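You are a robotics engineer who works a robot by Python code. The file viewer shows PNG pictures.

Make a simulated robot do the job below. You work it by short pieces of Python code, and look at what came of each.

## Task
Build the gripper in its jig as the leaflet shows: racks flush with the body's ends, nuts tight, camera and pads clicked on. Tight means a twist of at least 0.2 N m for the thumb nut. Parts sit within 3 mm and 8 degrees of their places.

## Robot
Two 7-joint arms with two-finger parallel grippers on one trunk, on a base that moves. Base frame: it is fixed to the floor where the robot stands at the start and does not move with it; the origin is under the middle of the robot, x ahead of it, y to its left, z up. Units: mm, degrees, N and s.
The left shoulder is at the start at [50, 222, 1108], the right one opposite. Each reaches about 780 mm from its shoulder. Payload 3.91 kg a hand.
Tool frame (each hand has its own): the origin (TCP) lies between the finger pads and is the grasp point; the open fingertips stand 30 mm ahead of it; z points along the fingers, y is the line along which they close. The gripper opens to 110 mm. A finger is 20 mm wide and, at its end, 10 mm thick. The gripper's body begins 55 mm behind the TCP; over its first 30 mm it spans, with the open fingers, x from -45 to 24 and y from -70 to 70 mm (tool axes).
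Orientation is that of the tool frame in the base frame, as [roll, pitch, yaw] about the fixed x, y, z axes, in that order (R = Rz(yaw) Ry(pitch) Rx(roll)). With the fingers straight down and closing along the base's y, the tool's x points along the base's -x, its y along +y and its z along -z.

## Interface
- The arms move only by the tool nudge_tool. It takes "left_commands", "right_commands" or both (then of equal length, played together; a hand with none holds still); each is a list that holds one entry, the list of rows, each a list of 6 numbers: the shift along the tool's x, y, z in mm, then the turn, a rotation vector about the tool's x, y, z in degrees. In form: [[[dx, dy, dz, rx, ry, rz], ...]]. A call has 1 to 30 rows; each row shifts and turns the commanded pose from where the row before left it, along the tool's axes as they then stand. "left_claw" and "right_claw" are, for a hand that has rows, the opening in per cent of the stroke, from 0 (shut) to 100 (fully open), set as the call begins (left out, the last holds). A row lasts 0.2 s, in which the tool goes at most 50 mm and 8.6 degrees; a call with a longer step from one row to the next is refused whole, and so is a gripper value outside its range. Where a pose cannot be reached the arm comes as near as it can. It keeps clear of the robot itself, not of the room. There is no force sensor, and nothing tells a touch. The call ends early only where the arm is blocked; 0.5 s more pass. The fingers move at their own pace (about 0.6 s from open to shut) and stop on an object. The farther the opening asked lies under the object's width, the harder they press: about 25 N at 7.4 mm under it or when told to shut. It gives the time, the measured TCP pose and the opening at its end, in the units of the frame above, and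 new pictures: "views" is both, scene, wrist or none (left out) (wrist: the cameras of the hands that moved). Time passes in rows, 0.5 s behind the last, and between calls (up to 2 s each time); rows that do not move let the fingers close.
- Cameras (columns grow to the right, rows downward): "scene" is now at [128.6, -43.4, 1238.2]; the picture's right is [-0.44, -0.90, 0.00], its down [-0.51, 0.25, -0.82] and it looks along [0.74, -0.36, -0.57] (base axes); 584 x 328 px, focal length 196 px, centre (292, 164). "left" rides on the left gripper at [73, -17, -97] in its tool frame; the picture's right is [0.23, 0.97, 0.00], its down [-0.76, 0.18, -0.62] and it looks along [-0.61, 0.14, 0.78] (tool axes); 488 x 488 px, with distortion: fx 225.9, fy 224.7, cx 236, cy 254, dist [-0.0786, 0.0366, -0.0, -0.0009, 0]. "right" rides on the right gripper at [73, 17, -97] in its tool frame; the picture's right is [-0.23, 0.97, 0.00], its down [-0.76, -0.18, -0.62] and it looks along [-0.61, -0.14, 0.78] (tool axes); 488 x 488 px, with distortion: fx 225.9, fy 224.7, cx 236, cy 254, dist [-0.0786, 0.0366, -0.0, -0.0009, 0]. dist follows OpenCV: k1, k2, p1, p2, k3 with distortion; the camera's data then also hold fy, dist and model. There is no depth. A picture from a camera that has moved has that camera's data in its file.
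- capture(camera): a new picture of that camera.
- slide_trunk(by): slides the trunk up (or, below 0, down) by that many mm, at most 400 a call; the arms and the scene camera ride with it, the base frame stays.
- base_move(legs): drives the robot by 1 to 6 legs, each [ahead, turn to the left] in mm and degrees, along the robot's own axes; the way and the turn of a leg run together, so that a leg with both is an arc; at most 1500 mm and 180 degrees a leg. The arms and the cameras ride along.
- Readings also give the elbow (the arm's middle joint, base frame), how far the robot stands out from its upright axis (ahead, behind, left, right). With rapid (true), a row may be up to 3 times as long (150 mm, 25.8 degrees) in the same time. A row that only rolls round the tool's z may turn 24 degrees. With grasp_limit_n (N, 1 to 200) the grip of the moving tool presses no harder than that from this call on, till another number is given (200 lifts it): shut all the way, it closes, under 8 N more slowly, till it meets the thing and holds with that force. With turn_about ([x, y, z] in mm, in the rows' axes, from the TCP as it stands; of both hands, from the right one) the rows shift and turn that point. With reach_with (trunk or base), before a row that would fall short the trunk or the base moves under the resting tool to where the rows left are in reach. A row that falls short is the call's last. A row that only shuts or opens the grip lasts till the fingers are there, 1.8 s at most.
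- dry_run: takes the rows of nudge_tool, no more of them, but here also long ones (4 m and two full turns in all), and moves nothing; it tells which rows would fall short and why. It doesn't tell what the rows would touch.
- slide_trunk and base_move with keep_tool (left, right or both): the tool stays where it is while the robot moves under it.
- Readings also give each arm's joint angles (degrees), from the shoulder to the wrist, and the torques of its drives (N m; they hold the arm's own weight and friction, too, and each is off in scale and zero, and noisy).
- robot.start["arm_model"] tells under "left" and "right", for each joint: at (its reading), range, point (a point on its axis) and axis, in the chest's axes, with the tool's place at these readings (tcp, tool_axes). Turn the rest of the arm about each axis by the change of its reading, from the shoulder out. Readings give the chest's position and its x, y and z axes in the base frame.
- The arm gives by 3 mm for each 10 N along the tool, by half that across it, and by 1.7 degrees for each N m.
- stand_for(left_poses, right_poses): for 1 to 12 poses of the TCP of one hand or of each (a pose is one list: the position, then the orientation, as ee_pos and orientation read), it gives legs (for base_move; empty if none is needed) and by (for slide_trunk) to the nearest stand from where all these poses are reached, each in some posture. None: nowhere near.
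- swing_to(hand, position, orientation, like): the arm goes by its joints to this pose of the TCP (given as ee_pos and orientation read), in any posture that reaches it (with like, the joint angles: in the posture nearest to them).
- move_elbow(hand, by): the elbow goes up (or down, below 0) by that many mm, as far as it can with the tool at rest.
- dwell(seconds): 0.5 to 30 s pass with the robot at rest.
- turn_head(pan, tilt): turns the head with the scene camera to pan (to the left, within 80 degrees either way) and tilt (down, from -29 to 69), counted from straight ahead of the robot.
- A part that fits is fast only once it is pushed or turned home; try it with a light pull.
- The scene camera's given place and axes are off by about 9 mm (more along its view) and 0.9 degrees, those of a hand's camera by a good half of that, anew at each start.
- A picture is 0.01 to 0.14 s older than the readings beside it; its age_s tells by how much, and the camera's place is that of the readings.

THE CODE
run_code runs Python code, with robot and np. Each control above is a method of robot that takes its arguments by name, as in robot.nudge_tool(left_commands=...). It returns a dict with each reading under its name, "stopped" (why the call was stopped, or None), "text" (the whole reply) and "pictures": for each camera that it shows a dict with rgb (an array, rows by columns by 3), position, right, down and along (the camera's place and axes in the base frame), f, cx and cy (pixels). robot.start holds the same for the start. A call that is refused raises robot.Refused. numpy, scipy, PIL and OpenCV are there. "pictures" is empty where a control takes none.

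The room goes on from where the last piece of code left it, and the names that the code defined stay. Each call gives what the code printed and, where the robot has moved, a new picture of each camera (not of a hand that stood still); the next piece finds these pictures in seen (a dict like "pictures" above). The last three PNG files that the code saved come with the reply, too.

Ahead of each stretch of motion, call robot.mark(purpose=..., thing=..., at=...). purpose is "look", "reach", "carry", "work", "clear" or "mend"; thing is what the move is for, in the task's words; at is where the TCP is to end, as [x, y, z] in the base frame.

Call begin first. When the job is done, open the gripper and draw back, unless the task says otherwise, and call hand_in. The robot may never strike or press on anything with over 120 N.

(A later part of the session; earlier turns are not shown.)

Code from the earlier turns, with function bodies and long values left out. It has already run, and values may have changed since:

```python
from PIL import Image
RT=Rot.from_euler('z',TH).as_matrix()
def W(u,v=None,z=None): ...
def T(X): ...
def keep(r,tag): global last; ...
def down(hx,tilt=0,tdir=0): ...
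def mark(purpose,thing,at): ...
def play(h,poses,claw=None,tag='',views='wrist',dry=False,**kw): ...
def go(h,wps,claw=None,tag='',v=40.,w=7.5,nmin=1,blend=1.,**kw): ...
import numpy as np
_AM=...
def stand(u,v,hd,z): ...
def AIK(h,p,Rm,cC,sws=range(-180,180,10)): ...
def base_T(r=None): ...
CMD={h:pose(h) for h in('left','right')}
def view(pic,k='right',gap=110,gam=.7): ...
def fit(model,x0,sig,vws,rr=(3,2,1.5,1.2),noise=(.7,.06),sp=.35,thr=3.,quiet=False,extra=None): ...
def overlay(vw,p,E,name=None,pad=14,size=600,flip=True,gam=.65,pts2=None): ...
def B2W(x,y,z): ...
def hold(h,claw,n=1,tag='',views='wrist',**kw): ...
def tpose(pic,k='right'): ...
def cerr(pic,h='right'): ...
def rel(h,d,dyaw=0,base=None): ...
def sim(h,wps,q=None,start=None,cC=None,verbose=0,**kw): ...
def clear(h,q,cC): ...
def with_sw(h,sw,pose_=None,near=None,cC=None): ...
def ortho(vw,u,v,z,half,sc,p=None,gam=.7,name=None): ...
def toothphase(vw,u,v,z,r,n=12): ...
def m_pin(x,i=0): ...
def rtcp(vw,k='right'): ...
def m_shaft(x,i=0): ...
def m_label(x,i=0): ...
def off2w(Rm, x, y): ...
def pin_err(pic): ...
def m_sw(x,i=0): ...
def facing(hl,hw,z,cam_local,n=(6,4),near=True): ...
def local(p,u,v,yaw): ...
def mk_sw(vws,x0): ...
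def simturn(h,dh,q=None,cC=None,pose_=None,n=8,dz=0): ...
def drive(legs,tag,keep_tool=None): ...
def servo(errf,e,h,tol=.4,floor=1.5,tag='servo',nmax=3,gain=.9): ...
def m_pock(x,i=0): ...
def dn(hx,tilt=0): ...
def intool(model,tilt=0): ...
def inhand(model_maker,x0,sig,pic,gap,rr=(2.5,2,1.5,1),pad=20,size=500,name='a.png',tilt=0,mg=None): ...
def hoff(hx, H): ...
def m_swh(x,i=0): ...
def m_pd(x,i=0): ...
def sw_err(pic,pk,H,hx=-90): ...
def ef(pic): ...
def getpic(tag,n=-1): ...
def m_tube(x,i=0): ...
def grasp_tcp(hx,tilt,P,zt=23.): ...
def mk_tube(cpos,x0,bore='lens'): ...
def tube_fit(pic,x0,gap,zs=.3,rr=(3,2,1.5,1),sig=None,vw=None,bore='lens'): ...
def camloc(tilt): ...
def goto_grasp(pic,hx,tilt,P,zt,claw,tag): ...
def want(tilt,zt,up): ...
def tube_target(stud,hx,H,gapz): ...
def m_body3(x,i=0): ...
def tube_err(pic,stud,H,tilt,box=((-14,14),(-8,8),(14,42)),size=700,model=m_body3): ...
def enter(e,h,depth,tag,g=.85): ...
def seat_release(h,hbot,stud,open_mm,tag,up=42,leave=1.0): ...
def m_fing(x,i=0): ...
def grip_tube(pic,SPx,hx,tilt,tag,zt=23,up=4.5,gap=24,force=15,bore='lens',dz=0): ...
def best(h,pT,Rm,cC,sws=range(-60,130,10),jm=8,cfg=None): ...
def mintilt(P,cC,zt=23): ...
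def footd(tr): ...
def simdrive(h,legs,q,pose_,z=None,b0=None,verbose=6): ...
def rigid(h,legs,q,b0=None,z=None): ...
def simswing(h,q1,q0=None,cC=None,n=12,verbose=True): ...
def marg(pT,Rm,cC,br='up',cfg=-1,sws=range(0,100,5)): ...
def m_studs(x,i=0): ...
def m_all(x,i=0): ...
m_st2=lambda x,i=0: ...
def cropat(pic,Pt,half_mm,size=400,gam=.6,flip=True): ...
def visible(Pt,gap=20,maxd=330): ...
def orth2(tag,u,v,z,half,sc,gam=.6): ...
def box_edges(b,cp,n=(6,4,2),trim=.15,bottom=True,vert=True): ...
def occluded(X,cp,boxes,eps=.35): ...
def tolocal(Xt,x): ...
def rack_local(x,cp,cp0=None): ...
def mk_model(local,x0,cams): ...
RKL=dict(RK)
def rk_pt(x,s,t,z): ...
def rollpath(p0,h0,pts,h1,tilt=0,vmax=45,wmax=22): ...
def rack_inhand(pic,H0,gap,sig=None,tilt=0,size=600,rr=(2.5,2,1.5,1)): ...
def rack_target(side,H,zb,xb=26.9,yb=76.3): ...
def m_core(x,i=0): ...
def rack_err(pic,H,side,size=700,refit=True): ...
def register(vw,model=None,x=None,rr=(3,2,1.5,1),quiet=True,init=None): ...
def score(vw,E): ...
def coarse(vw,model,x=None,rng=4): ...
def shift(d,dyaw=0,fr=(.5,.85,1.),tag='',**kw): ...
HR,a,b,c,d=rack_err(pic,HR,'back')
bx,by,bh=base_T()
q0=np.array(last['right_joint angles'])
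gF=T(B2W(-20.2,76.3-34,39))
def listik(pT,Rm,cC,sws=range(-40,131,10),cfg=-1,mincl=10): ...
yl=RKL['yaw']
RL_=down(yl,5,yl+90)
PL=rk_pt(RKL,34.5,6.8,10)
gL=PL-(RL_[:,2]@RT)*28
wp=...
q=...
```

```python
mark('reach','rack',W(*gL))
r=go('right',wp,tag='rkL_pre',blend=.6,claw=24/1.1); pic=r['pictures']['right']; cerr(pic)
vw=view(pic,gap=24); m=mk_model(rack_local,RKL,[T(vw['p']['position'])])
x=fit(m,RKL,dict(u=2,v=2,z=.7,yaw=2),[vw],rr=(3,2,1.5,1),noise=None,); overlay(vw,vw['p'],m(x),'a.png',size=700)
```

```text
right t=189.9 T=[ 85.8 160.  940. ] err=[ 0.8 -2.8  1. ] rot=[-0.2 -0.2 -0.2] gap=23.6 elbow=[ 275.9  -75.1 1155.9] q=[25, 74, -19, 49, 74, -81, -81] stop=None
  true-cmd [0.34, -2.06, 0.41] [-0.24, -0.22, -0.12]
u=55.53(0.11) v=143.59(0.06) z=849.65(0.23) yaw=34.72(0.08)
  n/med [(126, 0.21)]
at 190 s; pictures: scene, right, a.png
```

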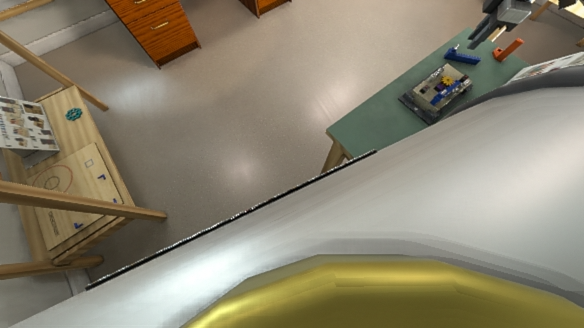

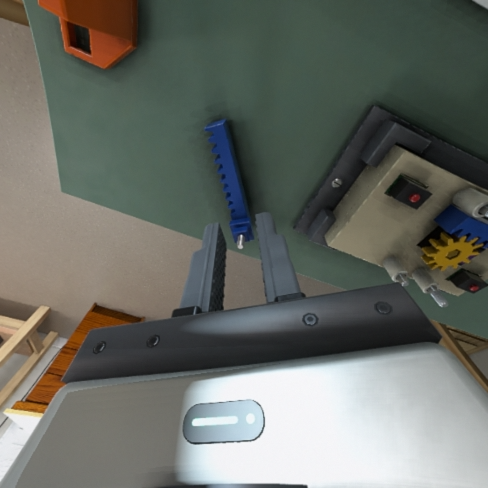

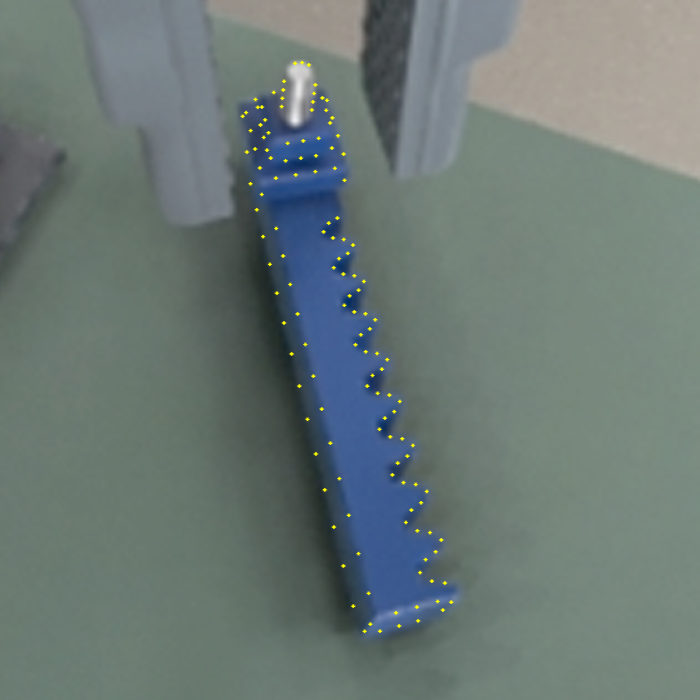

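```python
RKL=dict(x); PL=rk_pt(RKL,34.5,6.8,9.3); gL=PL-(RL_[:,2]@RT)*28
d=gL-T(tpose(pic)[0]); d[1]-=.7; print(d)
pic=shift(d,0,fr=(.45,.85,1.),tag='rkL_at'); cerr(pic)
vw=view(pic,gap=24); m=mk_model(rack_local,RKL,[T(vw['p']['position'])])
x=fit(m,RKL,dict(u=2,v=2,z=.7,yaw=2),[vw],rr=(3,2,1.5,1),noise=None,); overlay(vw,vw['p'],m(x),'a.png',size=500)
tp_,Rt_=tpose(pic); loc=tolocal(T(tp_+Rt_[:,2]*28),x); print('pad centre in rack frame',loc)
if abs(loc[0]-34.5)<2.2 and abs(loc[1]-6.8)<3:
    r=hold('right',0,tag='rkL_grip',grasp_limit_n=30); pic=r['pictures']['right']
    HR=rack_inhand(pic,dict(HR,u=-loc[0],z=-28-loc[2]),last['right_finger_gap'])
```

```text
[ -3.9   5.4 -52.6]
right t=190.9 T=[ 81.7 165.8 887.4] err=[ 0.6 -2.4  1. ] rot=[-0.3 -0.1 -0.1] gap=23.6 elbow=[ 244.6  -83.3 1130.9] q=[32, 66, -22, 36, 68, -76, -88] stop=None
  true-cmd [-0.34, -0.76, -0.12] [-0.3, -0.19, -0.06]
u=56.49(0.08) v=144.27(0.05) z=849.53(0.14) yaw=34.93(0.06)
  n/med [(123, 0.26)] 
pad centre in rack frame [33.1  7.4  8.9]
right t=191.4 T=[ 81.8 165.8 887.4] err=[ 0.7 -2.4  1. ] rot=[-0.3 -0.1 -0.1] gap=13.6 elbow=[ 245.6  -84.  1131.8] q=[32, 66, -22, 36, 68, -76, -88] stop=None
u=-33.07(0.08) v=-7.48(0.11) z=-36.44(0.19) yaw=0.51(0.10)
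  n/med [(74, 0.29)]
at 191 s; pictures: scene, right, a.png
```

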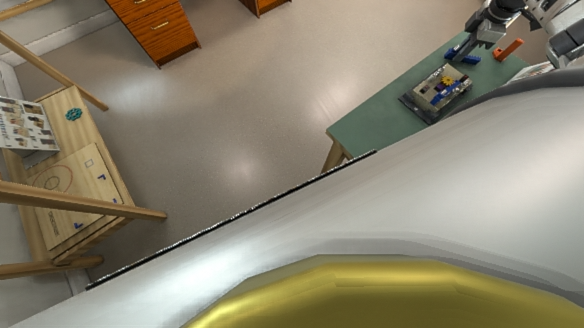

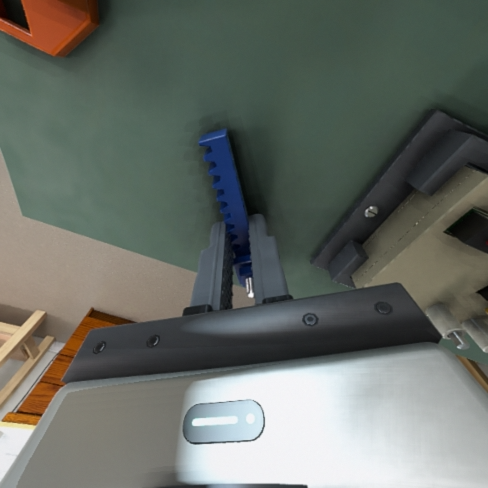

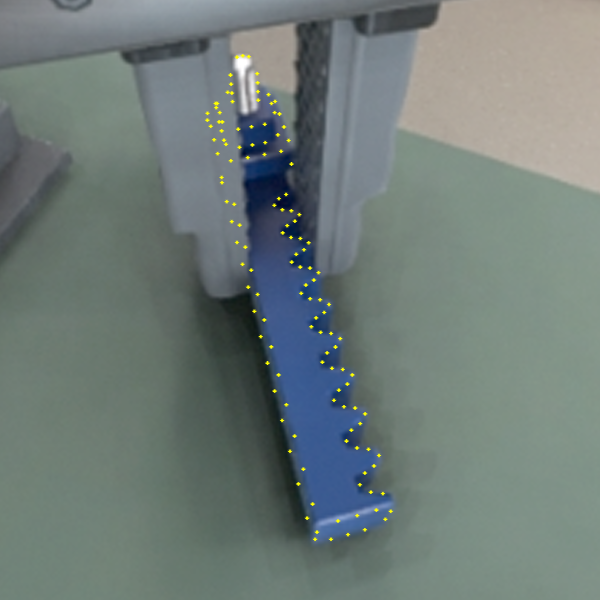

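```python
HR.update(v=-7.0,yaw=.05,u=-33.3,z=-36.8)
tgt,hxr=rack_target('front',HR,24.0,26.6,75.9); tgt=tgt+[.5,.3,0]; print(tgt,hxr)
p0=T(CMD['right'][0])
wp=[(W(p0[0]+2,p0[1]-3,950),RL_),(W(92,125,985),dn(-25,0)),(W(tgt[0],tgt[1]+12,983),dn(hxr,0)),(W(*tgt),dn(hxr,0))]
q=sim('right',wp)
mark('carry','rack',W(tgt[0],tgt[1],tgt[2]-23))
r=go('right',wp,tag='rkL_hover',v=32,w=8,blend=.8); pic=r['pictures']['right']; cerr(pic)
m_core.ph=-2.5
HR=rack_inhand(pic,HR,last['right_finger_gap'],size=600,name='b.png') if False else rack_inhand(pic,HR,last['right_finger_gap'],size=600)
Image.fromarray(inhand.img).save('b.png')
HR,a,b,c,d=rack_err(pic,HR,'front')
```

```text
[106.3  51.9 944.4] -90.05
 sim: arm 49 hand 89 err 0.0 jm 28 elbow_u 314 sw 52 q [-3, 105, -34, 86, 111, -55, 63]
right t=195.9 T=[105.9  48.6 946.9] err=[-0.4 -3.4  2.5] rot=[-0.1 -0.1  0.4] gap=13.6 elbow=[ 316.9  -74.1 1289.6] q=[1, 103, -36, 86, 109, -57, 64] stop=None
  true-cmd [-1.7, -1.89, 3.43] [-0.09, 0.07, 0.41]
u=-33.23(0.07) v=-7.51(0.09) z=-36.36(0.18) yaw=0.44(0.08)
  n/med [(75, 0.18)] 
u=-33.22(0.07) v=-7.52(0.09) z=-36.31(0.17) yaw=0.45(0.07)
  n/med [(75, 0.19)] 
u=124.87(0.04) v=10.73(0.04) z=884.60(0.13) yaw=0.13(0.05)
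  n/med [(107, 0.37)] 
stud end [-27.92, 72.51, 26.92] at spacer1 [-27.22, 13.02, 27.01] at spacer2 [-26.83, -20.98, 27.06] gap6 y -2.83 yaw -89.33 roll [0.07, 0.09] tcp-cmd [-1.12, -3.52, 2.48]
pinion 0.29 -0.23 phase -4.1
at 196 s; pictures: scene, right, b.png, a.png
```

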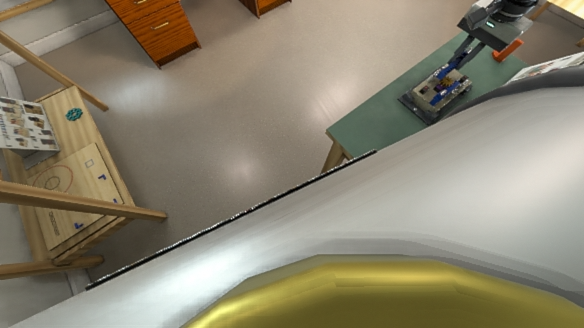

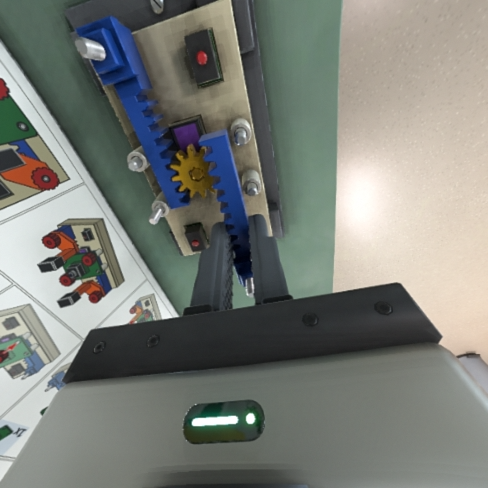

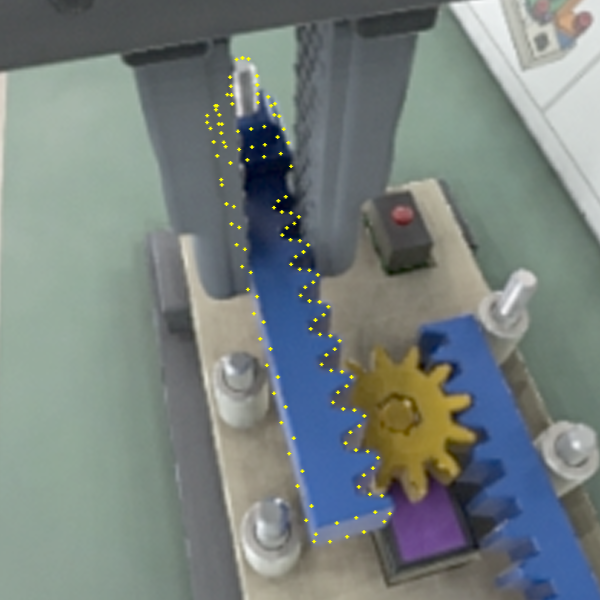

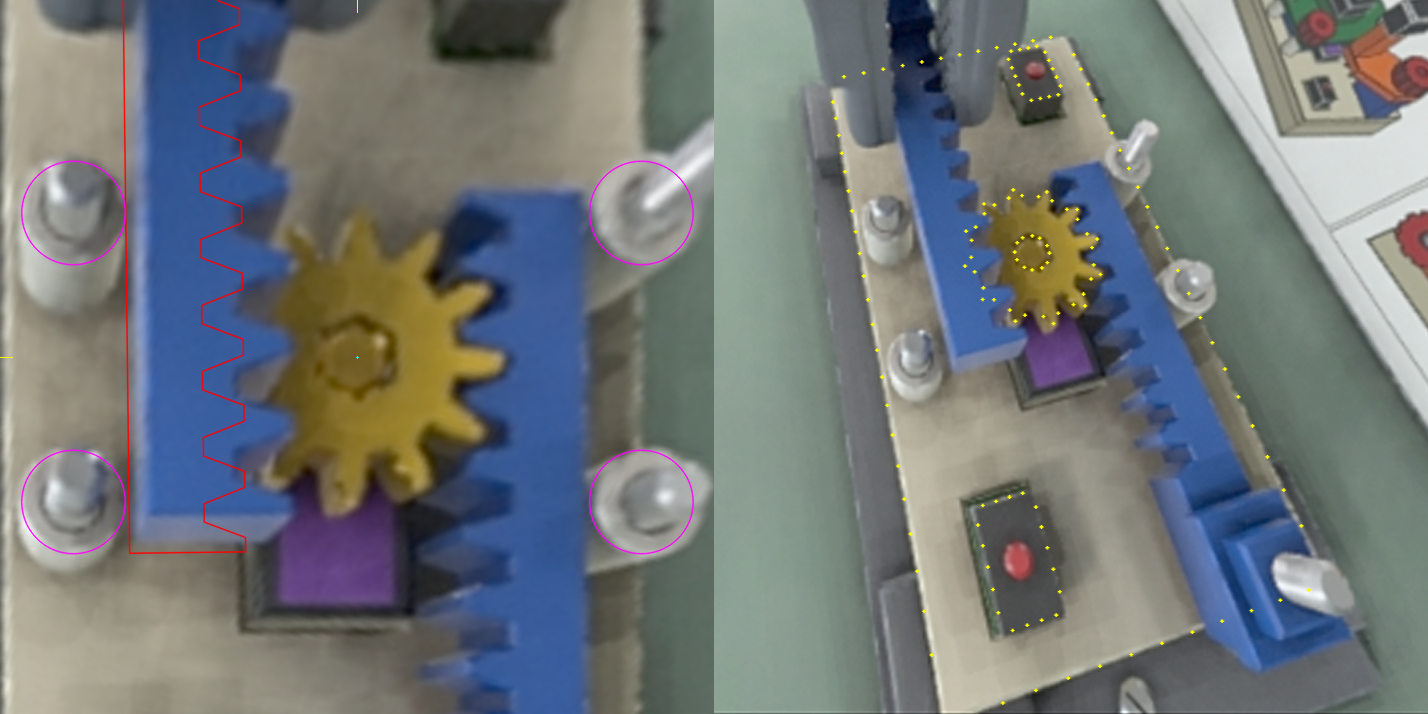

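```python
pic=shift([.6,3.1,-4.2],-.45,tag='rkL_s1')
m_core.ph=-2
HR,a,b,c,d=rack_err(pic,HR,'front')
```

```text
right t=196.8 T=[106.8  53.1 941.7] err=[-0.  -1.9  1.5] rot=[-0.  -0.   0.3] gap=13.6 elbow=[ 316.6  -75.7 1281.7] q=[1, 102, -36, 85, 108, -57, 63] stop=None
u=-33.20(0.07) v=-7.49(0.08) z=-36.19(0.18) yaw=0.38(0.07)
  n/med [(77, 0.2)] 
u=125.64(0.04) v=9.44(0.04) z=883.84(0.12) yaw=0.12(0.04)
  n/med [(104, 0.3)] 
stud end [-25.59, 77.64, 22.01] at spacer1 [-25.61, 18.14, 22.15] at spacer2 [-25.62, -15.86, 22.23] gap6 y 2.29 yaw -90.02 roll [0.03, 0.14] tcp-cmd [0.2, -1.53, 1.68]
pinion 0.01 -0.18 phase -2.3
at 197 s; pictures: scene, right, a.png
```

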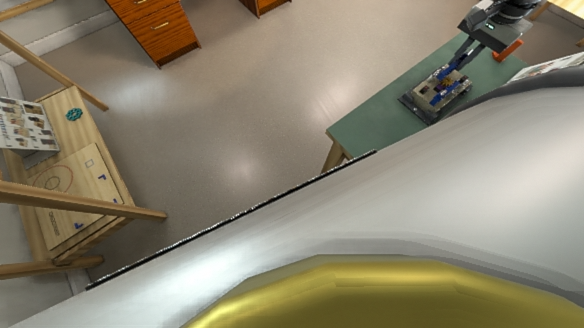

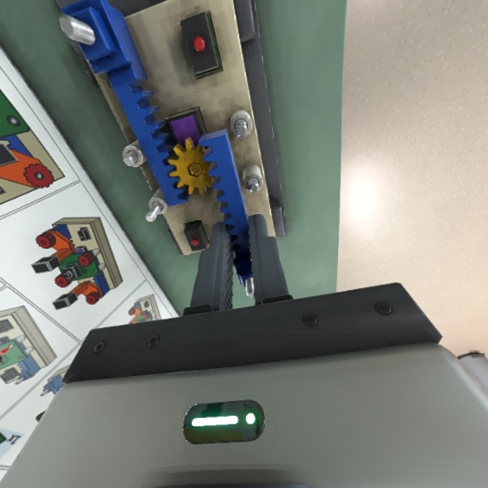

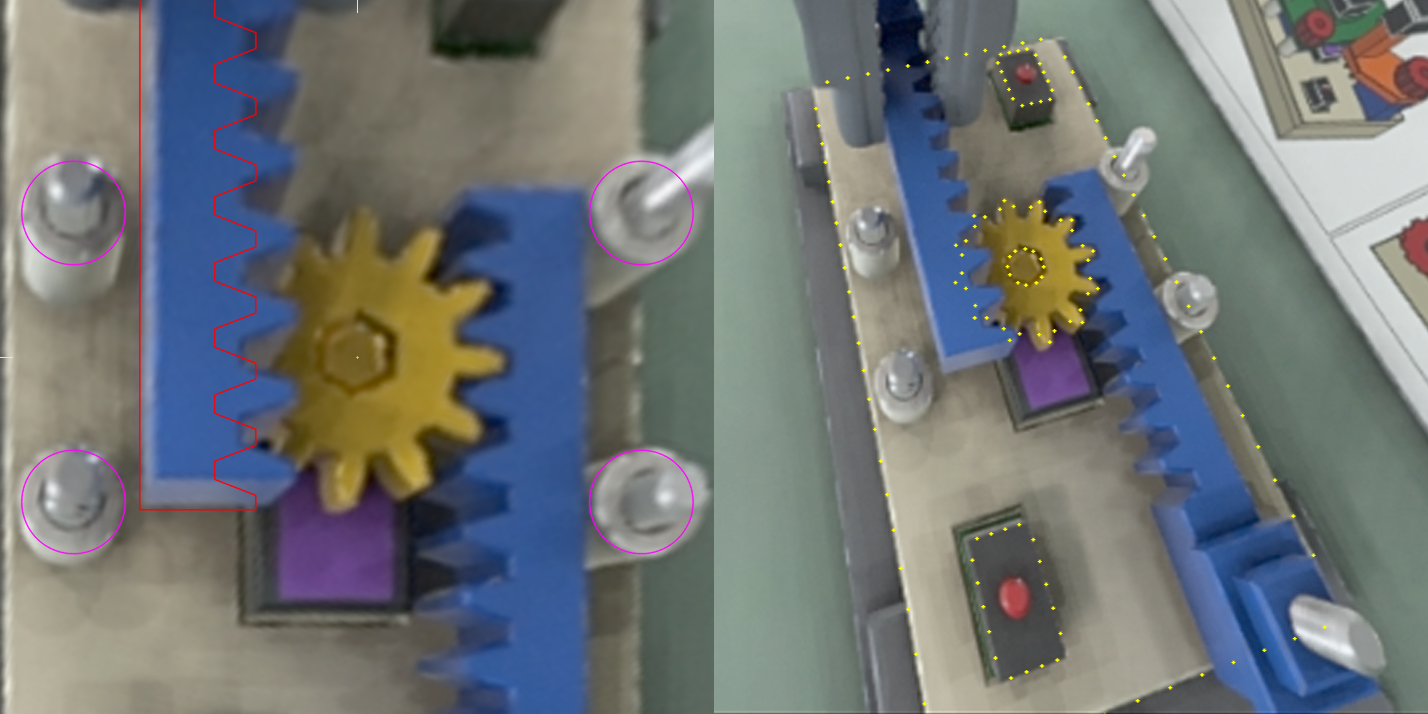

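```python
pic=shift([-.9,-1.4,-.8],0,tag='rkL_s2')
HR,a,b,c,d=rack_err(pic,HR,'front')
```

```text
right t=198.0 T=[105.9  52.9 940.8] err=[-0.  -0.8  1.4] rot=[-0.1  0.   0.3] gap=13.6 elbow=[ 314.5  -73.1 1284.4] q=[0, 102, -36, 85, 108, -57, 64] stop=None
u=-33.22(0.07) v=-7.46(0.09) z=-36.24(0.18) yaw=0.36(0.08)
  n/med [(74, 0.21)] 
u=125.88(0.04) v=10.01(0.04) z=883.00(0.12) yaw=0.16(0.05)
  n/med [(104, 0.33)] 
stud end [-26.6, 76.38, 20.53] at spacer1 [-26.56, 16.88, 20.66] at spacer2 [-26.53, -17.12, 20.74] gap6 y 1.03 yaw -89.95 roll [-0.05, 0.13] tcp-cmd [0.05, -1.4, 1.06]
pinion -0.01 -0.16 phase -3.0
at 198 s; pictures: scene, a.png
```

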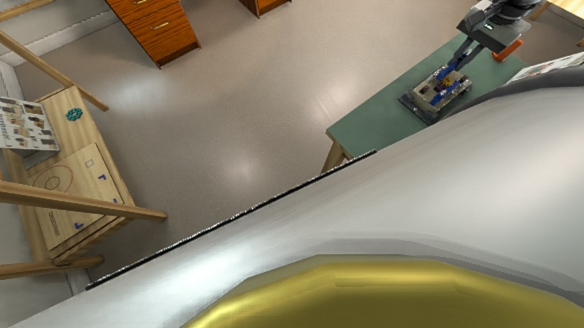

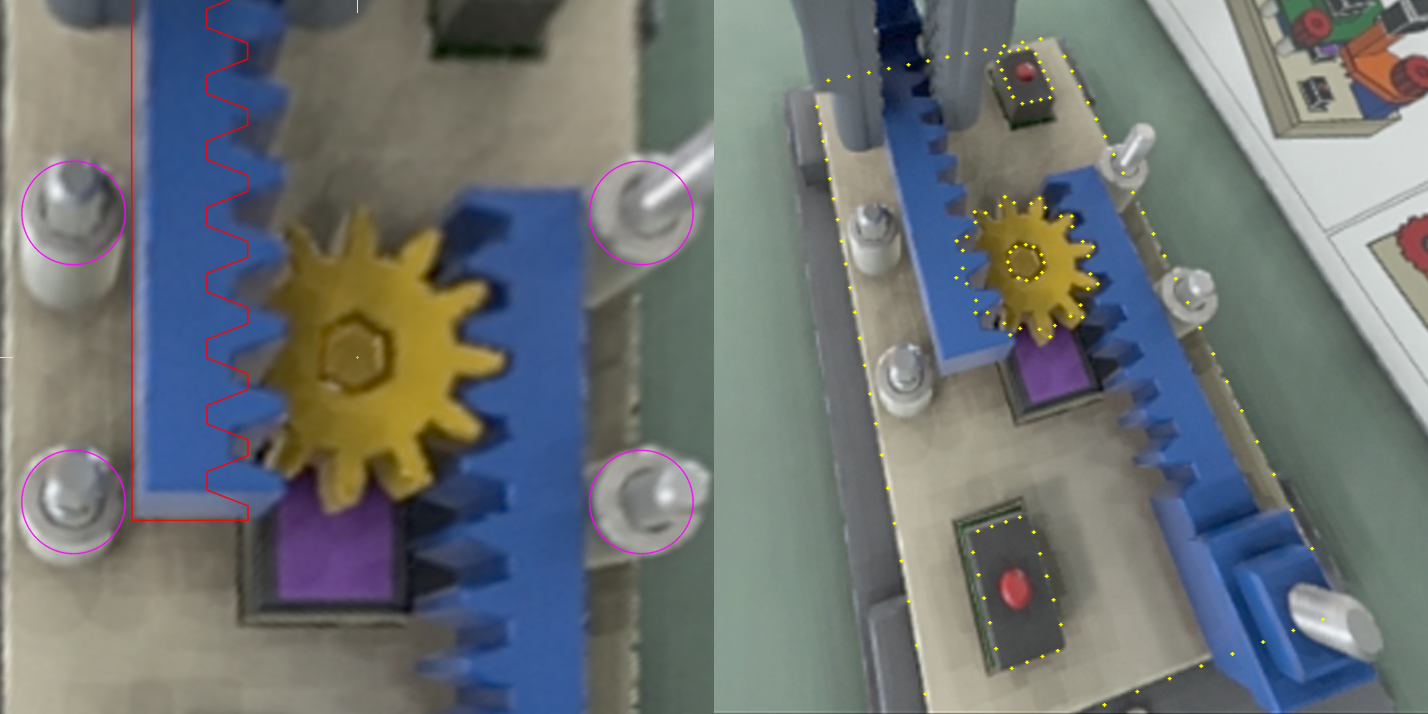

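```python
r=play('right',[rel('right',[-.15,-.4,-.8]),rel('right',[-.15,-.45,-2.4]),rel('right',[-.15,-.45,-4.2]),rel('right',[-.15,-.45,-6.5])],tag='rkL_in1'); pic=r['pictures']['right']
HR_,a,b,c,d=rack_err(pic,HR,'front')
```

```text
right t=199.0 T=[106.6  50.6 934. ] err=[ 0.8 -2.6  1.1] rot=[-0.1  0.   0.2] gap=13.6 elbow=[ 316.   -71.7 1276.2] q=[0, 101, -36, 85, 107, -57, 64] stop=None
u=-33.23(0.07) v=-7.39(0.09) z=-36.09(0.19) yaw=0.28(0.07)
  n/med [(77, 0.26)] 
u=125.77(0.04) v=10.13(0.04) z=885.43(0.12) yaw=0.15(0.05)
  n/med [(91, 0.3)] 
stud end [-26.09, 75.58, 13.07] at spacer1 [-26.16, 16.08, 13.19] at spacer2 [-26.21, -17.92, 13.26] gap6 y 0.23 yaw -90.07 roll [0.01, 0.12] tcp-cmd [0.66, -1.78, -0.08]
pinion 0.39 0.14 phase -2.7
at 199 s; pictures: scene, right, a.png
```

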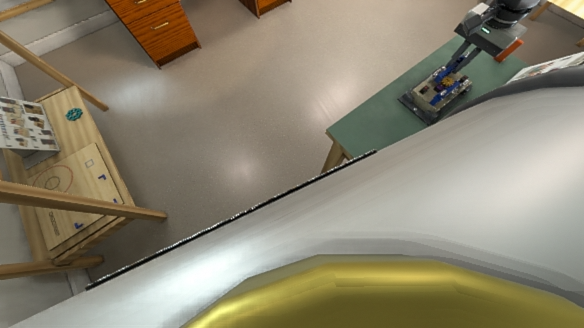

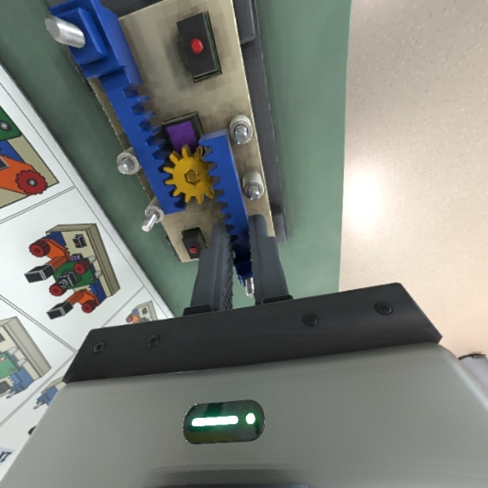

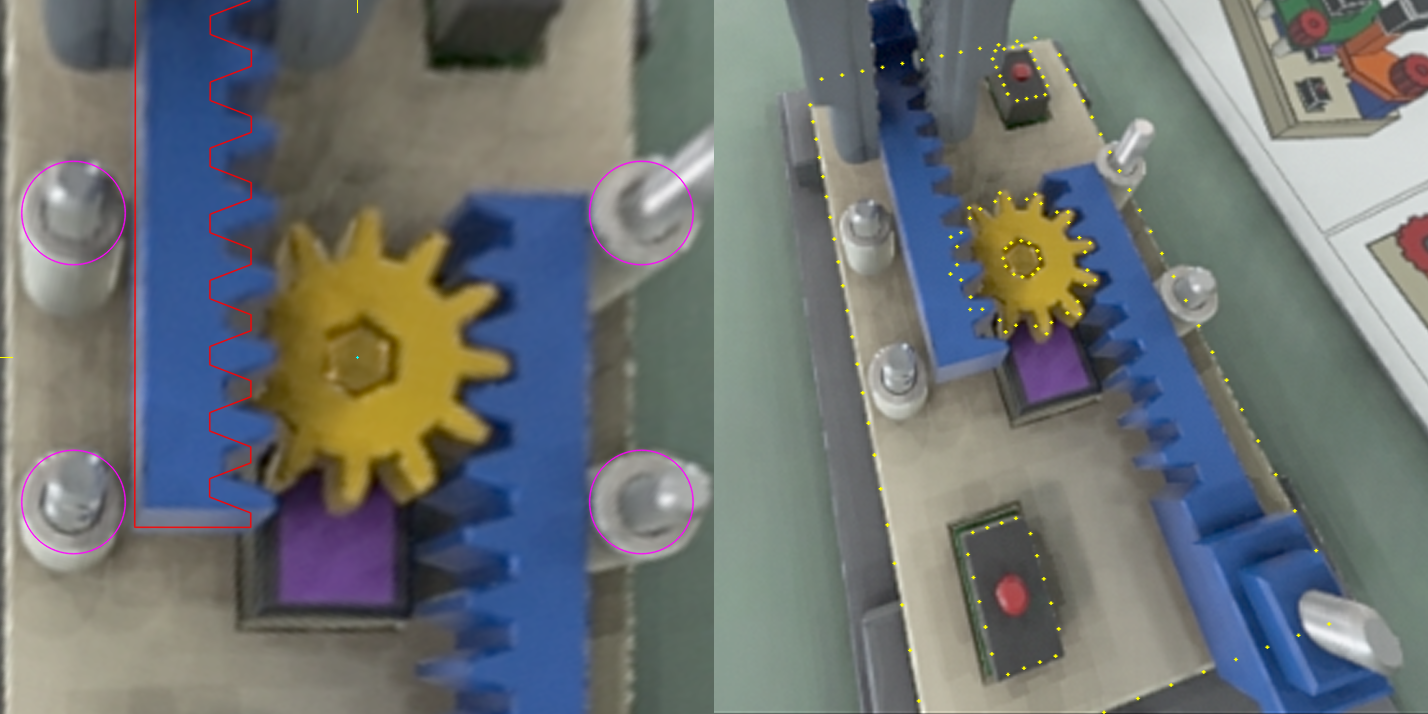

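```python
r=play('right',[rel('right',[-.35,.1,-3]),rel('right',[-.6,.2,-7.5]),rel('right',[-.6,.2,-11]),rel('right',[-.6,.2,-13.6])],tag='rkL_in2'); pic=r['pictures']['right']
HR_,a,b,c,d=rack_err(pic,HR,'front')
```

```text
right t=200.1 T=[105.5  52.4 922.6] err=[ 0.3 -1.   3.3] rot=[0.1 0.1 0.3] gap=13.6 elbow=[ 316.2  -68.9 1268.9] q=[-1, 99, -35, 84, 105, -56, 64] stop=None
u=-33.34(0.07) v=-7.35(0.09) z=-36.37(0.17) yaw=0.32(0.08)
  n/med [(73, 0.25)] 
u=124.84(0.04) v=10.46(0.04) z=883.93(0.10) yaw=0.23(0.04)
  n/med [(95, 0.33)] 
stud end [-26.29, 76.86, 2.03] at spacer1 [-26.35, 17.36, 2.05] at spacer2 [-26.38, -16.64, 2.06] gap6 y 1.51 yaw -90.06 roll [0.19, 0.02] tcp-cmd [1.12, -0.87, 2.69]
pinion 0.16 0.34 phase -5.3
at 200 s; pictures: scene, right, a.png
```

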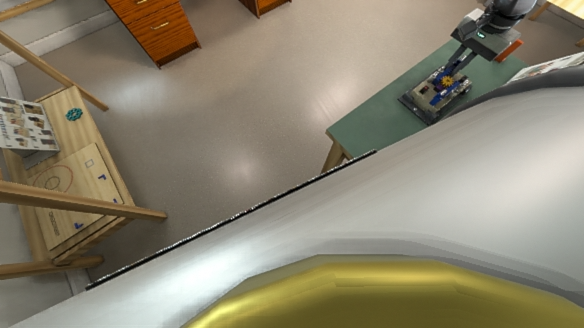

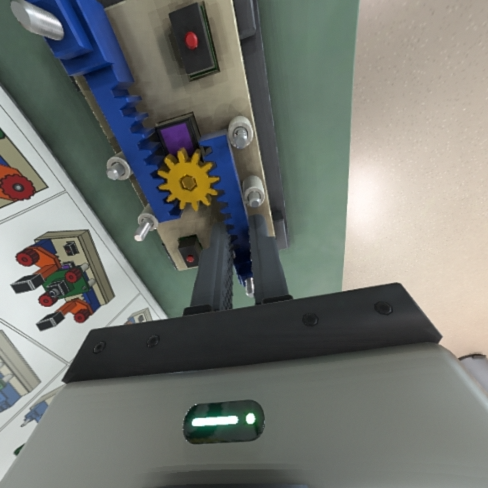

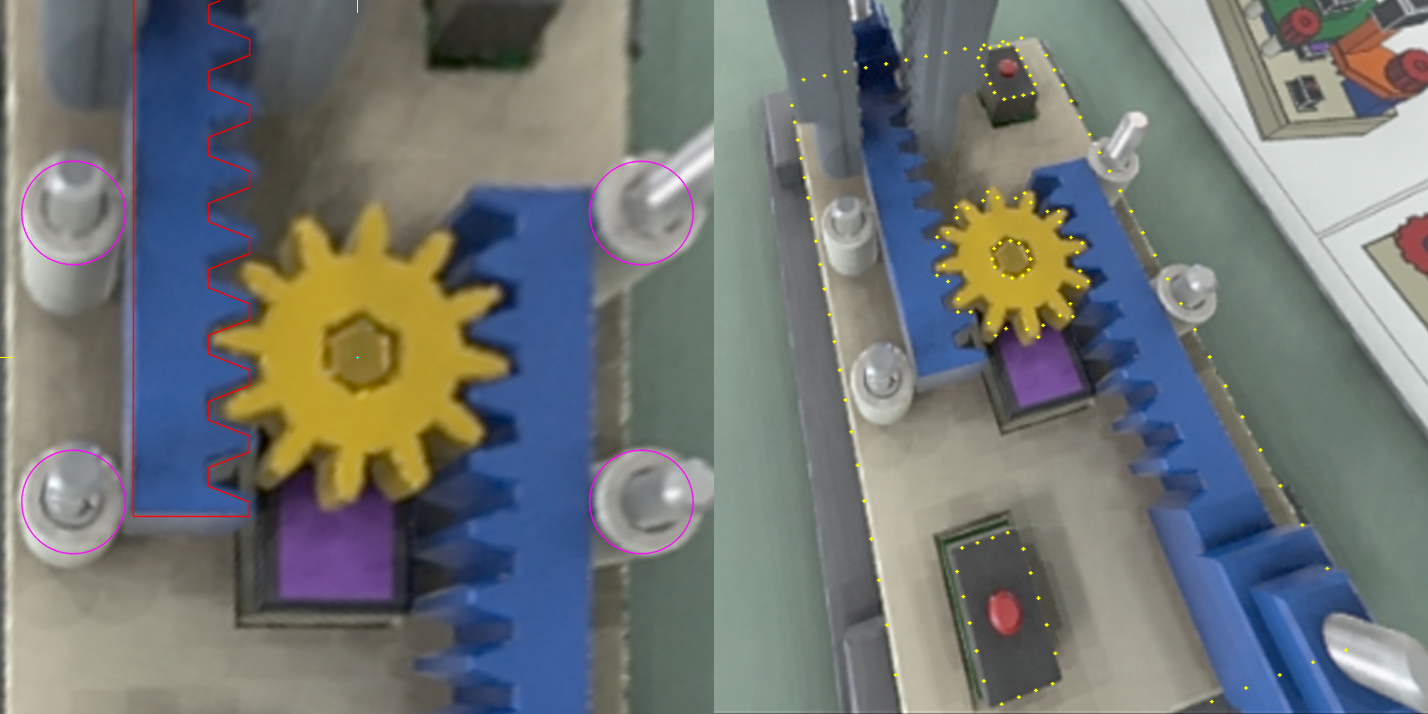

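```python
pic=shift([-.2,-1.0,1.5],0,fr=(.5,1.),tag='rkL_in3')
m_core.ph=-4
HR_,a,b,c,d=rack_err(pic,HR,'front')
```

```text
right t=200.8 T=[105.7  50.5 923.5] err=[ 0.7 -1.9  2.7] rot=[-0.  -0.   0.3] gap=13.5 elbow=[ 315.8  -72.1 1266.1] q=[0, 99, -35, 84, 105, -56, 64] stop=None
u=-33.25(0.08) v=-7.36(0.10) z=-36.21(0.19) yaw=0.28(0.08)
  n/med [(78, 0.33)] 
u=125.19(0.04) v=11.03(0.04) z=883.58(0.10) yaw=0.12(0.04)
  n/med [(90, 0.29)] 
stud end [-26.24, 74.93, 1.75] at spacer1 [-26.37, 15.43, 1.79] at spacer2 [-26.45, -18.57, 1.8] gap6 y -0.42 yaw -90.13 roll [0.03, 0.03] tcp-cmd [1.25, -1.7, 0.77]
pinion 0.29 -0.12 phase -2.6
at 201 s; pictures: scene, a.png
```

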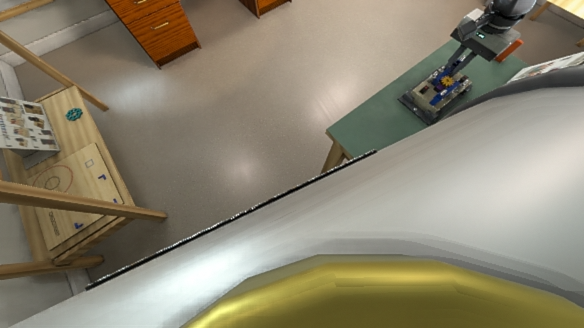

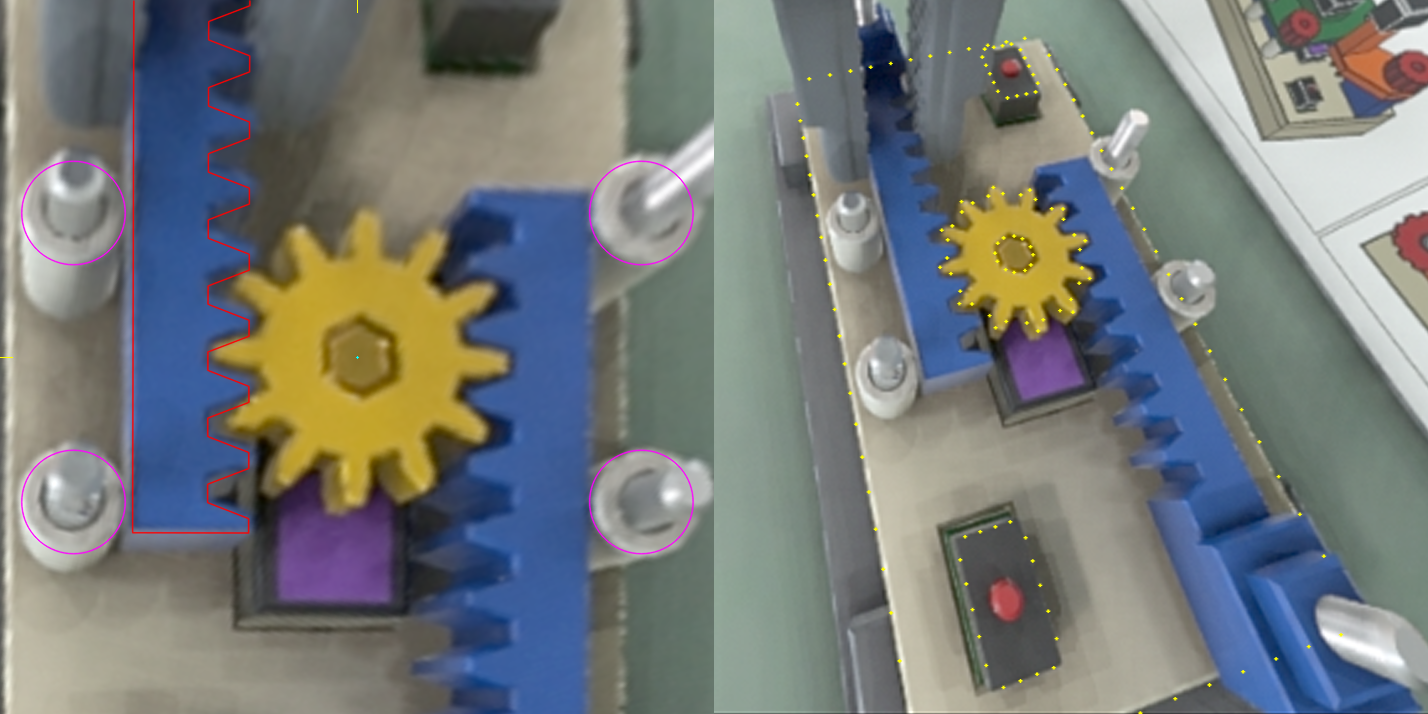

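```python
mark('clear','rack',rel('right',[0,0,60])[0])
r=play('right',[rel('right',[0,0,.5]),rel('right',[0,0,1.])],claw=20/1.1,tag='rkL_rel'); pic=r['pictures']['right']
def bestm(P,cC,hxs,tls,zt=25,br='up',mincl=15,mh=10):
    out=[]
    for hx in hxs:
        for tl in tls:
            pT=grasp_tcp(hx,tl,P,zt)
            for sw,q,m in AIK('right',W(*pT),dn(hx,tl),cC,range(-20,100,10)):
                if q[5]>-12 or q[1]<85 or q[0]>100: continue
                a,b,_=clear('right',q,cC); m=min(m,144-q[3]+6)
                if a>mincl and b>mh: out.append((round(min(m,a,b+5)),hx,tl,sw,round(a),round(b),q.round().astype(int).tolist()))
    return max(out,key=lambda a:a[0]-abs(a[2])*.3) if out else None
for hd in (140,150,158,168):
    cC=stand(bx,by,hd,1234); print('==',hd)
    print(' board',bestm((396,-204,858),cC,(11.6,-78.4,-168.4,101.6),(-10,0,10)))
    print(' place',bestm((125,9,912),cC,(-90,),(0,)))
    print(' FR',bestm((92,-8,912),cC,(-90,),(0,)))
    print(' nut1',bestm((315,-168,856),cC,range(-180,180,30),(-20,-10,0,10,20)))
    print(' nut2',bestm((481,84,856),cC,(-100,),(0,)))
    print(' cam',bestm((240,-242,865),cC,range(-180,180,45),(-20,-10,0,10,20)))
```

```text
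right t=201.6 T=[106.2  51.5 922.3] err=[ 1.2 -0.9  0.5] rot=[-0.  -0.   0.3] gap=19.5 elbow=[ 313.7  -71.1 1268.8] q=[0, 99, -35, 84, 105, -56, 65] stop=None
== 140
 board (12, 11.6, 0, 0, 17, 29, [-49, 132, -33, 138, 0, -22, 72])
 place (1, -90, 0, 30, 105, 83, [-65, 146, 17, 78, 136, -45, 59])
 FR None
 nut1 (13, -30, 20, 30, 22, 24, [-31, 110, -36, 137, 3, -31, 95])
 nut2 (18, -100, 0, 30, 37, 32, [-48, 105, -13, 67, 137, -44, 21])
 cam (7, -135, -10, 30, 56, 41, [-59, 137, 3, 136, 44, -22, -162])
== 150
 board (11, 11.6, 0, 0, 17, 29, [-22, 118, -65, 139, 0, -24, 60])
 place (12, -90, 0, 30, 105, 83, [-54, 133, 4, 87, 132, -41, 62])
 FR (8, -90, 0, 30, 105, 112, [-58, 137, 9, 87, 132, -41, 66])
 nut1 (12, -30, 20, 20, 18, 24, [8, 109, -84, 138, -12, -30, 103])
 nut2 (32, -100, 0, 40, 32, 32, [47, 101, -100, 69, 124, -47, 23])
 cam (20, -90, -20, 50, 23, 16, [-44, 106, -5, 130, 90, -39, 97])
== 158
 board (16, 11.6, 10, -20, 20, 41, [-12, 115, -94, 134, -64, -27, 114])
 place (38, -90, 0, 80, 38, 83, [45, 86, -62, 93, 86, -73, 76])
 FR (20, -90, 0, 40, 105, 112, [-46, 121, 3, 93, 117, -44, 74])
 nut1 (12, -30, 20, 10, 15, 24, [27, 114, -112, 138, -28, -29, 114])
 nut2 (28, -100, 0, 30, 49, 32, [55, 108, -118, 68, 136, -43, 13])
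 cam (17, -45, -20, 40, 50, 40, [-48, 115, -7, 133, 86, -41, 69])
== 168
 board (15, 11.6, 0, -10, 18, 29, [30, 121, -132, 135, -24, -20, 68])
 place (45, -90, 0, 70, 70, 83, [70, 102, -95, 99, 91, -65, 74])
 FR (49, -90, 0, 70, 81, 112, [56, 98, -81, 99, 91, -65, 80])
 nut1 (9, -60, 20, -20, 17, 31, [3, 107, -107, 141, -35, -54, 160])
 nut2 (17, -100, 0, 50, 49, 32, [86, 127, -130, 63, 116, -54, 15])
 cam (14, -90, -20, -10, 40, 16, [-48, 128, -44, 136, -86, -12, -83])
at 202 s; pictures: scene, right
```

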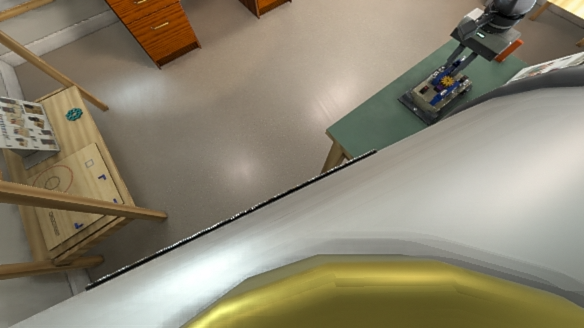

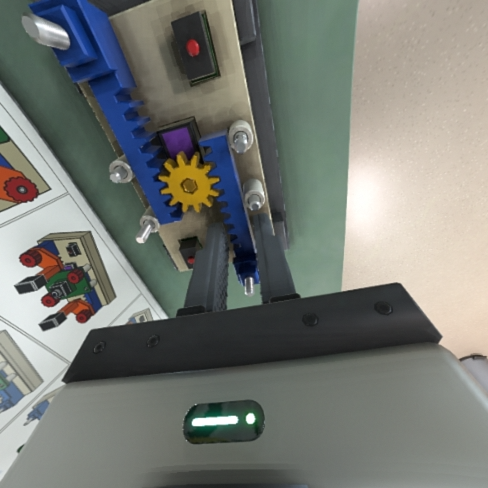

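```python
q0=np.array(last['right_joint angles']); hb=11.6
for hd in (bh,158,150):
    print('=====',hd); cC=stand(bx,by,hd,1231)
    for sw0 in (45,30):
        S0_=(W(170,0,1050),dn(-70,0)); q=with_sw('right',sw0,S0_,q0,cC)
        if q is None: continue
        wp=[(W(290,-70,1175),dn(-45,0)),(W(400,-130,1175),dn(-20,0)),(W(445,-190,1100),dn(0,0)),(W(430,-204,980),dn(hb,0)),(W(396,-204,925),dn(hb,0)),(W(396,-204,885),dn(hb,0))]
        q=sim('right',wp,q=q,start=S0_,cC=cC,verbose=5 if sw0==45 else 0)
```

```text
===== 167.72811585977186
   [176, -4, 1057] [23, 130, -57, 109, 121, -56, 38] sw 45 el [378, -142, 1399] cl 152 99 e 0.0
   [239, -40, 1122] [39, 145, -63, 118, 124, -66, 19] sw 51 el [444, -212, 1419] cl 102 79 e 0.0
   [307, -79, 1173] [78, 147, -60, 123, 111, -103, 10] sw 93 el [535, -240, 1290] cl 11 51 e 0.0
   [389, -126, 1171] [86, 147, -62, 123, 108, -115, -11] sw 100 el [540, -241, 1257] cl 6 28 e 65.0
   [436, -179, 1112] [86, 147, -77, 132, 102, -115, -22] sw 92 el [540, -239, 1252] cl 6 -1 e 123.8
   [435, -199, 1021] [42, 147, -89, 144, 94, -58, -21] sw 42 el [462, -222, 1410] cl 23 5 e 122.9
   [403, -204, 932] [37, 143, -131, 141, 36, -13, -2] sw 9 el [454, -207, 1406] cl 31 23 e 0.0
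   [396, -204, 885] [51, 137, -140, 136, 31, -21, 3] sw 13 el [484, -192, 1350] cl 34 29 e 0.0
 sim: arm 4 hand -3 err 134.0 jm 0 elbow_u 542 sw 13 q [51, 137, -140, 136, 31, -21, 3]
 sim: arm 4 hand -3 err 134.0 jm 0 elbow_u 542 sw 13 q [51, 137, -140, 136, 31, -21, 3]
===== 158
   [176, -4, 1057] [1, 125, -31, 106, 122, -57, 42] sw 45 el [389, -130, 1395] cl 152 99 e 0.0
   [239, -40, 1122] [23, 137, -45, 116, 127, -64, 23] sw 48 el [452, -195, 1429] cl 94 79 e 0.0
   [307, -79, 1173] [47, 145, -51, 123, 124, -80, 6] sw 64 el [529, -259, 1401] cl 17 51 e 0.0
   [389, -126, 1171] [88, 147, -59, 130, 111, -112, -13] sw 103 el [596, -292, 1248] cl -50 34 e 0.0
   [436, -179, 1112] [94, 147, -72, 137, 103, -115, -27] sw 102 el [596, -290, 1219] cl -50 15 e 60.1
   [435, -199, 1021] [72, 147, -91, 144, 91, -82, -32] sw 72 el [586, -285, 1304] cl -40 4 e 75.9
   [403, -204, 932] [-20, 129, -87, 144, 131, 23, -75] sw -20 el [345, -116, 1390] cl 30 22 e 1.4
   [396, -204, 885] [-30, 118, -74, 139, 145, 29, -84] sw -21 el [348, -89, 1335] cl 7 29 e 0.0
 sim: arm -51 hand 2 err 78.3 jm 0 elbow_u 597 sw -21 q [-30, 118, -74, 139, 145, 29, -84]
 sim: arm -51 hand 2 err 78.3 jm 0 elbow_u 597 sw -21 q [-30, 118, -74, 139, 145, 29, -84]
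===== 150
   [176, -4, 1057] [-19, 126, -8, 101, 123, -59, 44] sw 46 el [397, -126, 1387] cl 149 99 e 0.0
   [239, -40, 1122] [11, 129, -26, 113, 124, -67, 29] sw 52 el [472, -177, 1412] cl 74 79 e 0.0
   [307, -79, 1173] [34, 138, -38, 121, 127, -77, 9] sw 59 el [536, -246, 1415] cl 10 51 e 0.0
   [389, -126, 1171] [62, 145, -53, 130, 120, -90, -16] sw 77 el [606, -316, 1351] cl -60 34 e 0.0
   [436, -179, 1112] [103, 147, -72, 141, 103, -115, -31] sw 110 el [631, -336, 1184] cl -85 50 e 8.9
   [435, -199, 1021] [80, 147, -95, 144, 88, -81, -40] sw 79 el [632, -336, 1269] cl -86 0 e 33.0
   [403, -204, 932] [-35, 136, -65, 144, 133, 22, -68] sw -18 el [345, -121, 1391] cl 25 18 e 6.0
   [396, -204, 885] [-51, 130, -49, 140, 146, 30, -76] sw -21 el [330, -93, 1333] cl 7 29 e 0.0
 sim: arm -88 hand -2 err 35.6 jm 0 elbow_u 634 sw -21 q [-51, 130, -49, 140, 146, 30, -76]
 sim: arm -88 hand -2 err 35.6 jm 0 elbow_u 634 sw -21 q [-51, 130, -49, 140, 146, 30, -76]
at 202 s; pictures: none, as the robot has not moved
```

```python
def bm(P,cC,hxs,tls,**k):
    r_=bestm(P,cC,hxs,tls,**k); return None if r_ is None else (r_[0],r_[1],r_[2],r_[3])
for st in [(120,-618),(150,-630),(180,-630),(180,-660),(210,-650),(230,-670)]:
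    for hd in (135,145,155):
        cC=stand(*st,hd,1234); sh=T(cC[0]+cC[1]@_AM['right']['pt'][1]).round()
        print(st,hd,sh[:2],'board',bm((396,-204,858),cC,(11.6,-78.4),(0,)),'edge',bm((sh[0]+20,-205,905),cC,(-60,),(0,)),'FR',bm((92,-8,912),cC,(-90,),(0,)),'nut1',bm((315,-168,856),cC,(-90,-60),(15,20)),'nut2',bm((481,84,856),cC,(-110,),(0,6,12)),'cam',bm((240,-242,865),cC,(-135,-90,-45),(-10,0)))
```

```text
(120, -618) 135 [ 242. -426.] board (27, 11.6, 0, 20) edge (12, -60, 0, 20) FR (8, -90, 0, 30) nut1 (21, -60, 15, 10) nut2 (25, -110, 12, 50) cam (17, -90, -10, 20)
(120, -618) 145 [ 206. -407.] board (21, 11.6, 0, -20) edge (9, -60, 0, 0) FR (23, -90, 0, 40) nut1 (21, -60, 15, 0) nut2 (18, -110, 12, 30) cam (14, -135, -10, -10)
(120, -618) 155 [ 169. -395.] board (22, 11.6, 0, -20) edge (7, -60, 0, 0) FR (47, -90, 0, 70) nut1 (18, -90, 15, 10) nut2 None cam (14, -135, -10, -20)
(150, -630) 135 [ 272. -438.] board (26, 11.6, 0, 20) edge None FR (3, -90, 0, 30) nut1 (21, -60, 15, 10) nut2 (25, -110, 12, 50) cam (20, -90, -10, 30)
(150, -630) 145 [ 236. -419.] board (24, 11.6, 0, 20) edge (11, -60, 0, 10) FR (15, -90, 0, 30) nut1 (20, -60, 15, 10) nut2 (25, -110, 12, 30) cam (16, -90, -10, 20)
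(150, -630) 155 [ 199. -407.] board (22, 11.6, 0, -20) edge (9, -60, 0, 0) FR (49, -90, 0, 70) nut1 (22, -60, 15, 10) nut2 (10, -110, 12, 50) cam (15, -90, -10, -20)
(180, -630) 135 [ 302. -438.] board (23, 11.6, 0, 20) edge None FR None nut1 (20, -60, 15, 10) nut2 (25, -110, 12, 60) cam (18, -135, -10, 30)
(180, -630) 145 [ 266. -419.] board (23, 11.6, 0, 20) edge None FR (11, -90, 0, 30) nut1 (18, -60, 15, 0) nut2 (27, -110, 0, 40) cam (16, -90, -10, 20)
(180, -630) 155 [ 229. -407.] board (20, 11.6, 0, -20) edge (9, -60, 0, 0) FR (42, -90, 0, 80) nut1 (19, -60, 15, 0) nut2 (16, -110, 12, 60) cam (14, -90, -10, 10)
(180, -660) 135 [ 302. -468.] board (29, 11.6, 0, 20) edge None FR None nut1 (25, -60, 15, 20) nut2 None cam (23, -135, -10, 30)
(180, -660) 145 [ 266. -449.] board (28, 11.6, 0, 20) edge None FR (7, -90, 0, 20) nut1 (23, -60, 15, 10) nut2 (19, -110, 12, 30) cam (22, -90, -10, 20)
(180, -660) 155 [ 229. -437.] board (24, 11.6, 0, -20) edge (15, -60, 0, 20) FR (42, -90, 0, 80) nut1 (24, -60, 15, 10) nut2 (0, -110, 12, 40) cam (19, -90, -10, 20)
(210, -650) 135 [ 332. -458.] board (25, 11.6, 0, 20) edge (19, -60, 0, 30) FR None nut1 (23, -60, 15, 20) nut2 None cam (17, -135, -10, 40)
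(210, -650) 145 [ 296. -439.] board (24, 11.6, 0, 20) edge None FR (5, -90, 0, 20) nut1 (20, -60, 15, 10) nut2 (32, -110, 6, 50) cam (21, -90, -10, 30)
(210, -650) 155 [ 259. -427.] board (21, 11.6, 0, -20) edge None FR (20, -90, 0, 40) nut1 (20, -60, 15, 10) nut2 (19, -110, 12, 30) cam (18, -90, -10, 20)
(230, -670) 135 [ 352. -478.] board (28, 11.6, 0, 30) edge (23, -60, 0, 30) FR None nut1 (25, -60, 15, 30) nut2 None cam (13, -135, -10, 30)
(230, -670) 145 [ 316. -459.] board (26, 11.6, 0, 20) edge (19, -60, 0, 20) FR None nut1 (23, -60, 15, 10) nut2 (25, -110, 12, 50) cam (26, -90, -10, 40)
(230, -670) 155 [ 279. -447.] board (24, 11.6, 0, -20) edge None FR (11, -90, 0, 20) nut1 (22, -60, 15, 10) nut2 (18, -110, 12, 30) cam (22, -90, -10, 20)
at 202 s; pictures: none, as the robot has not moved
```

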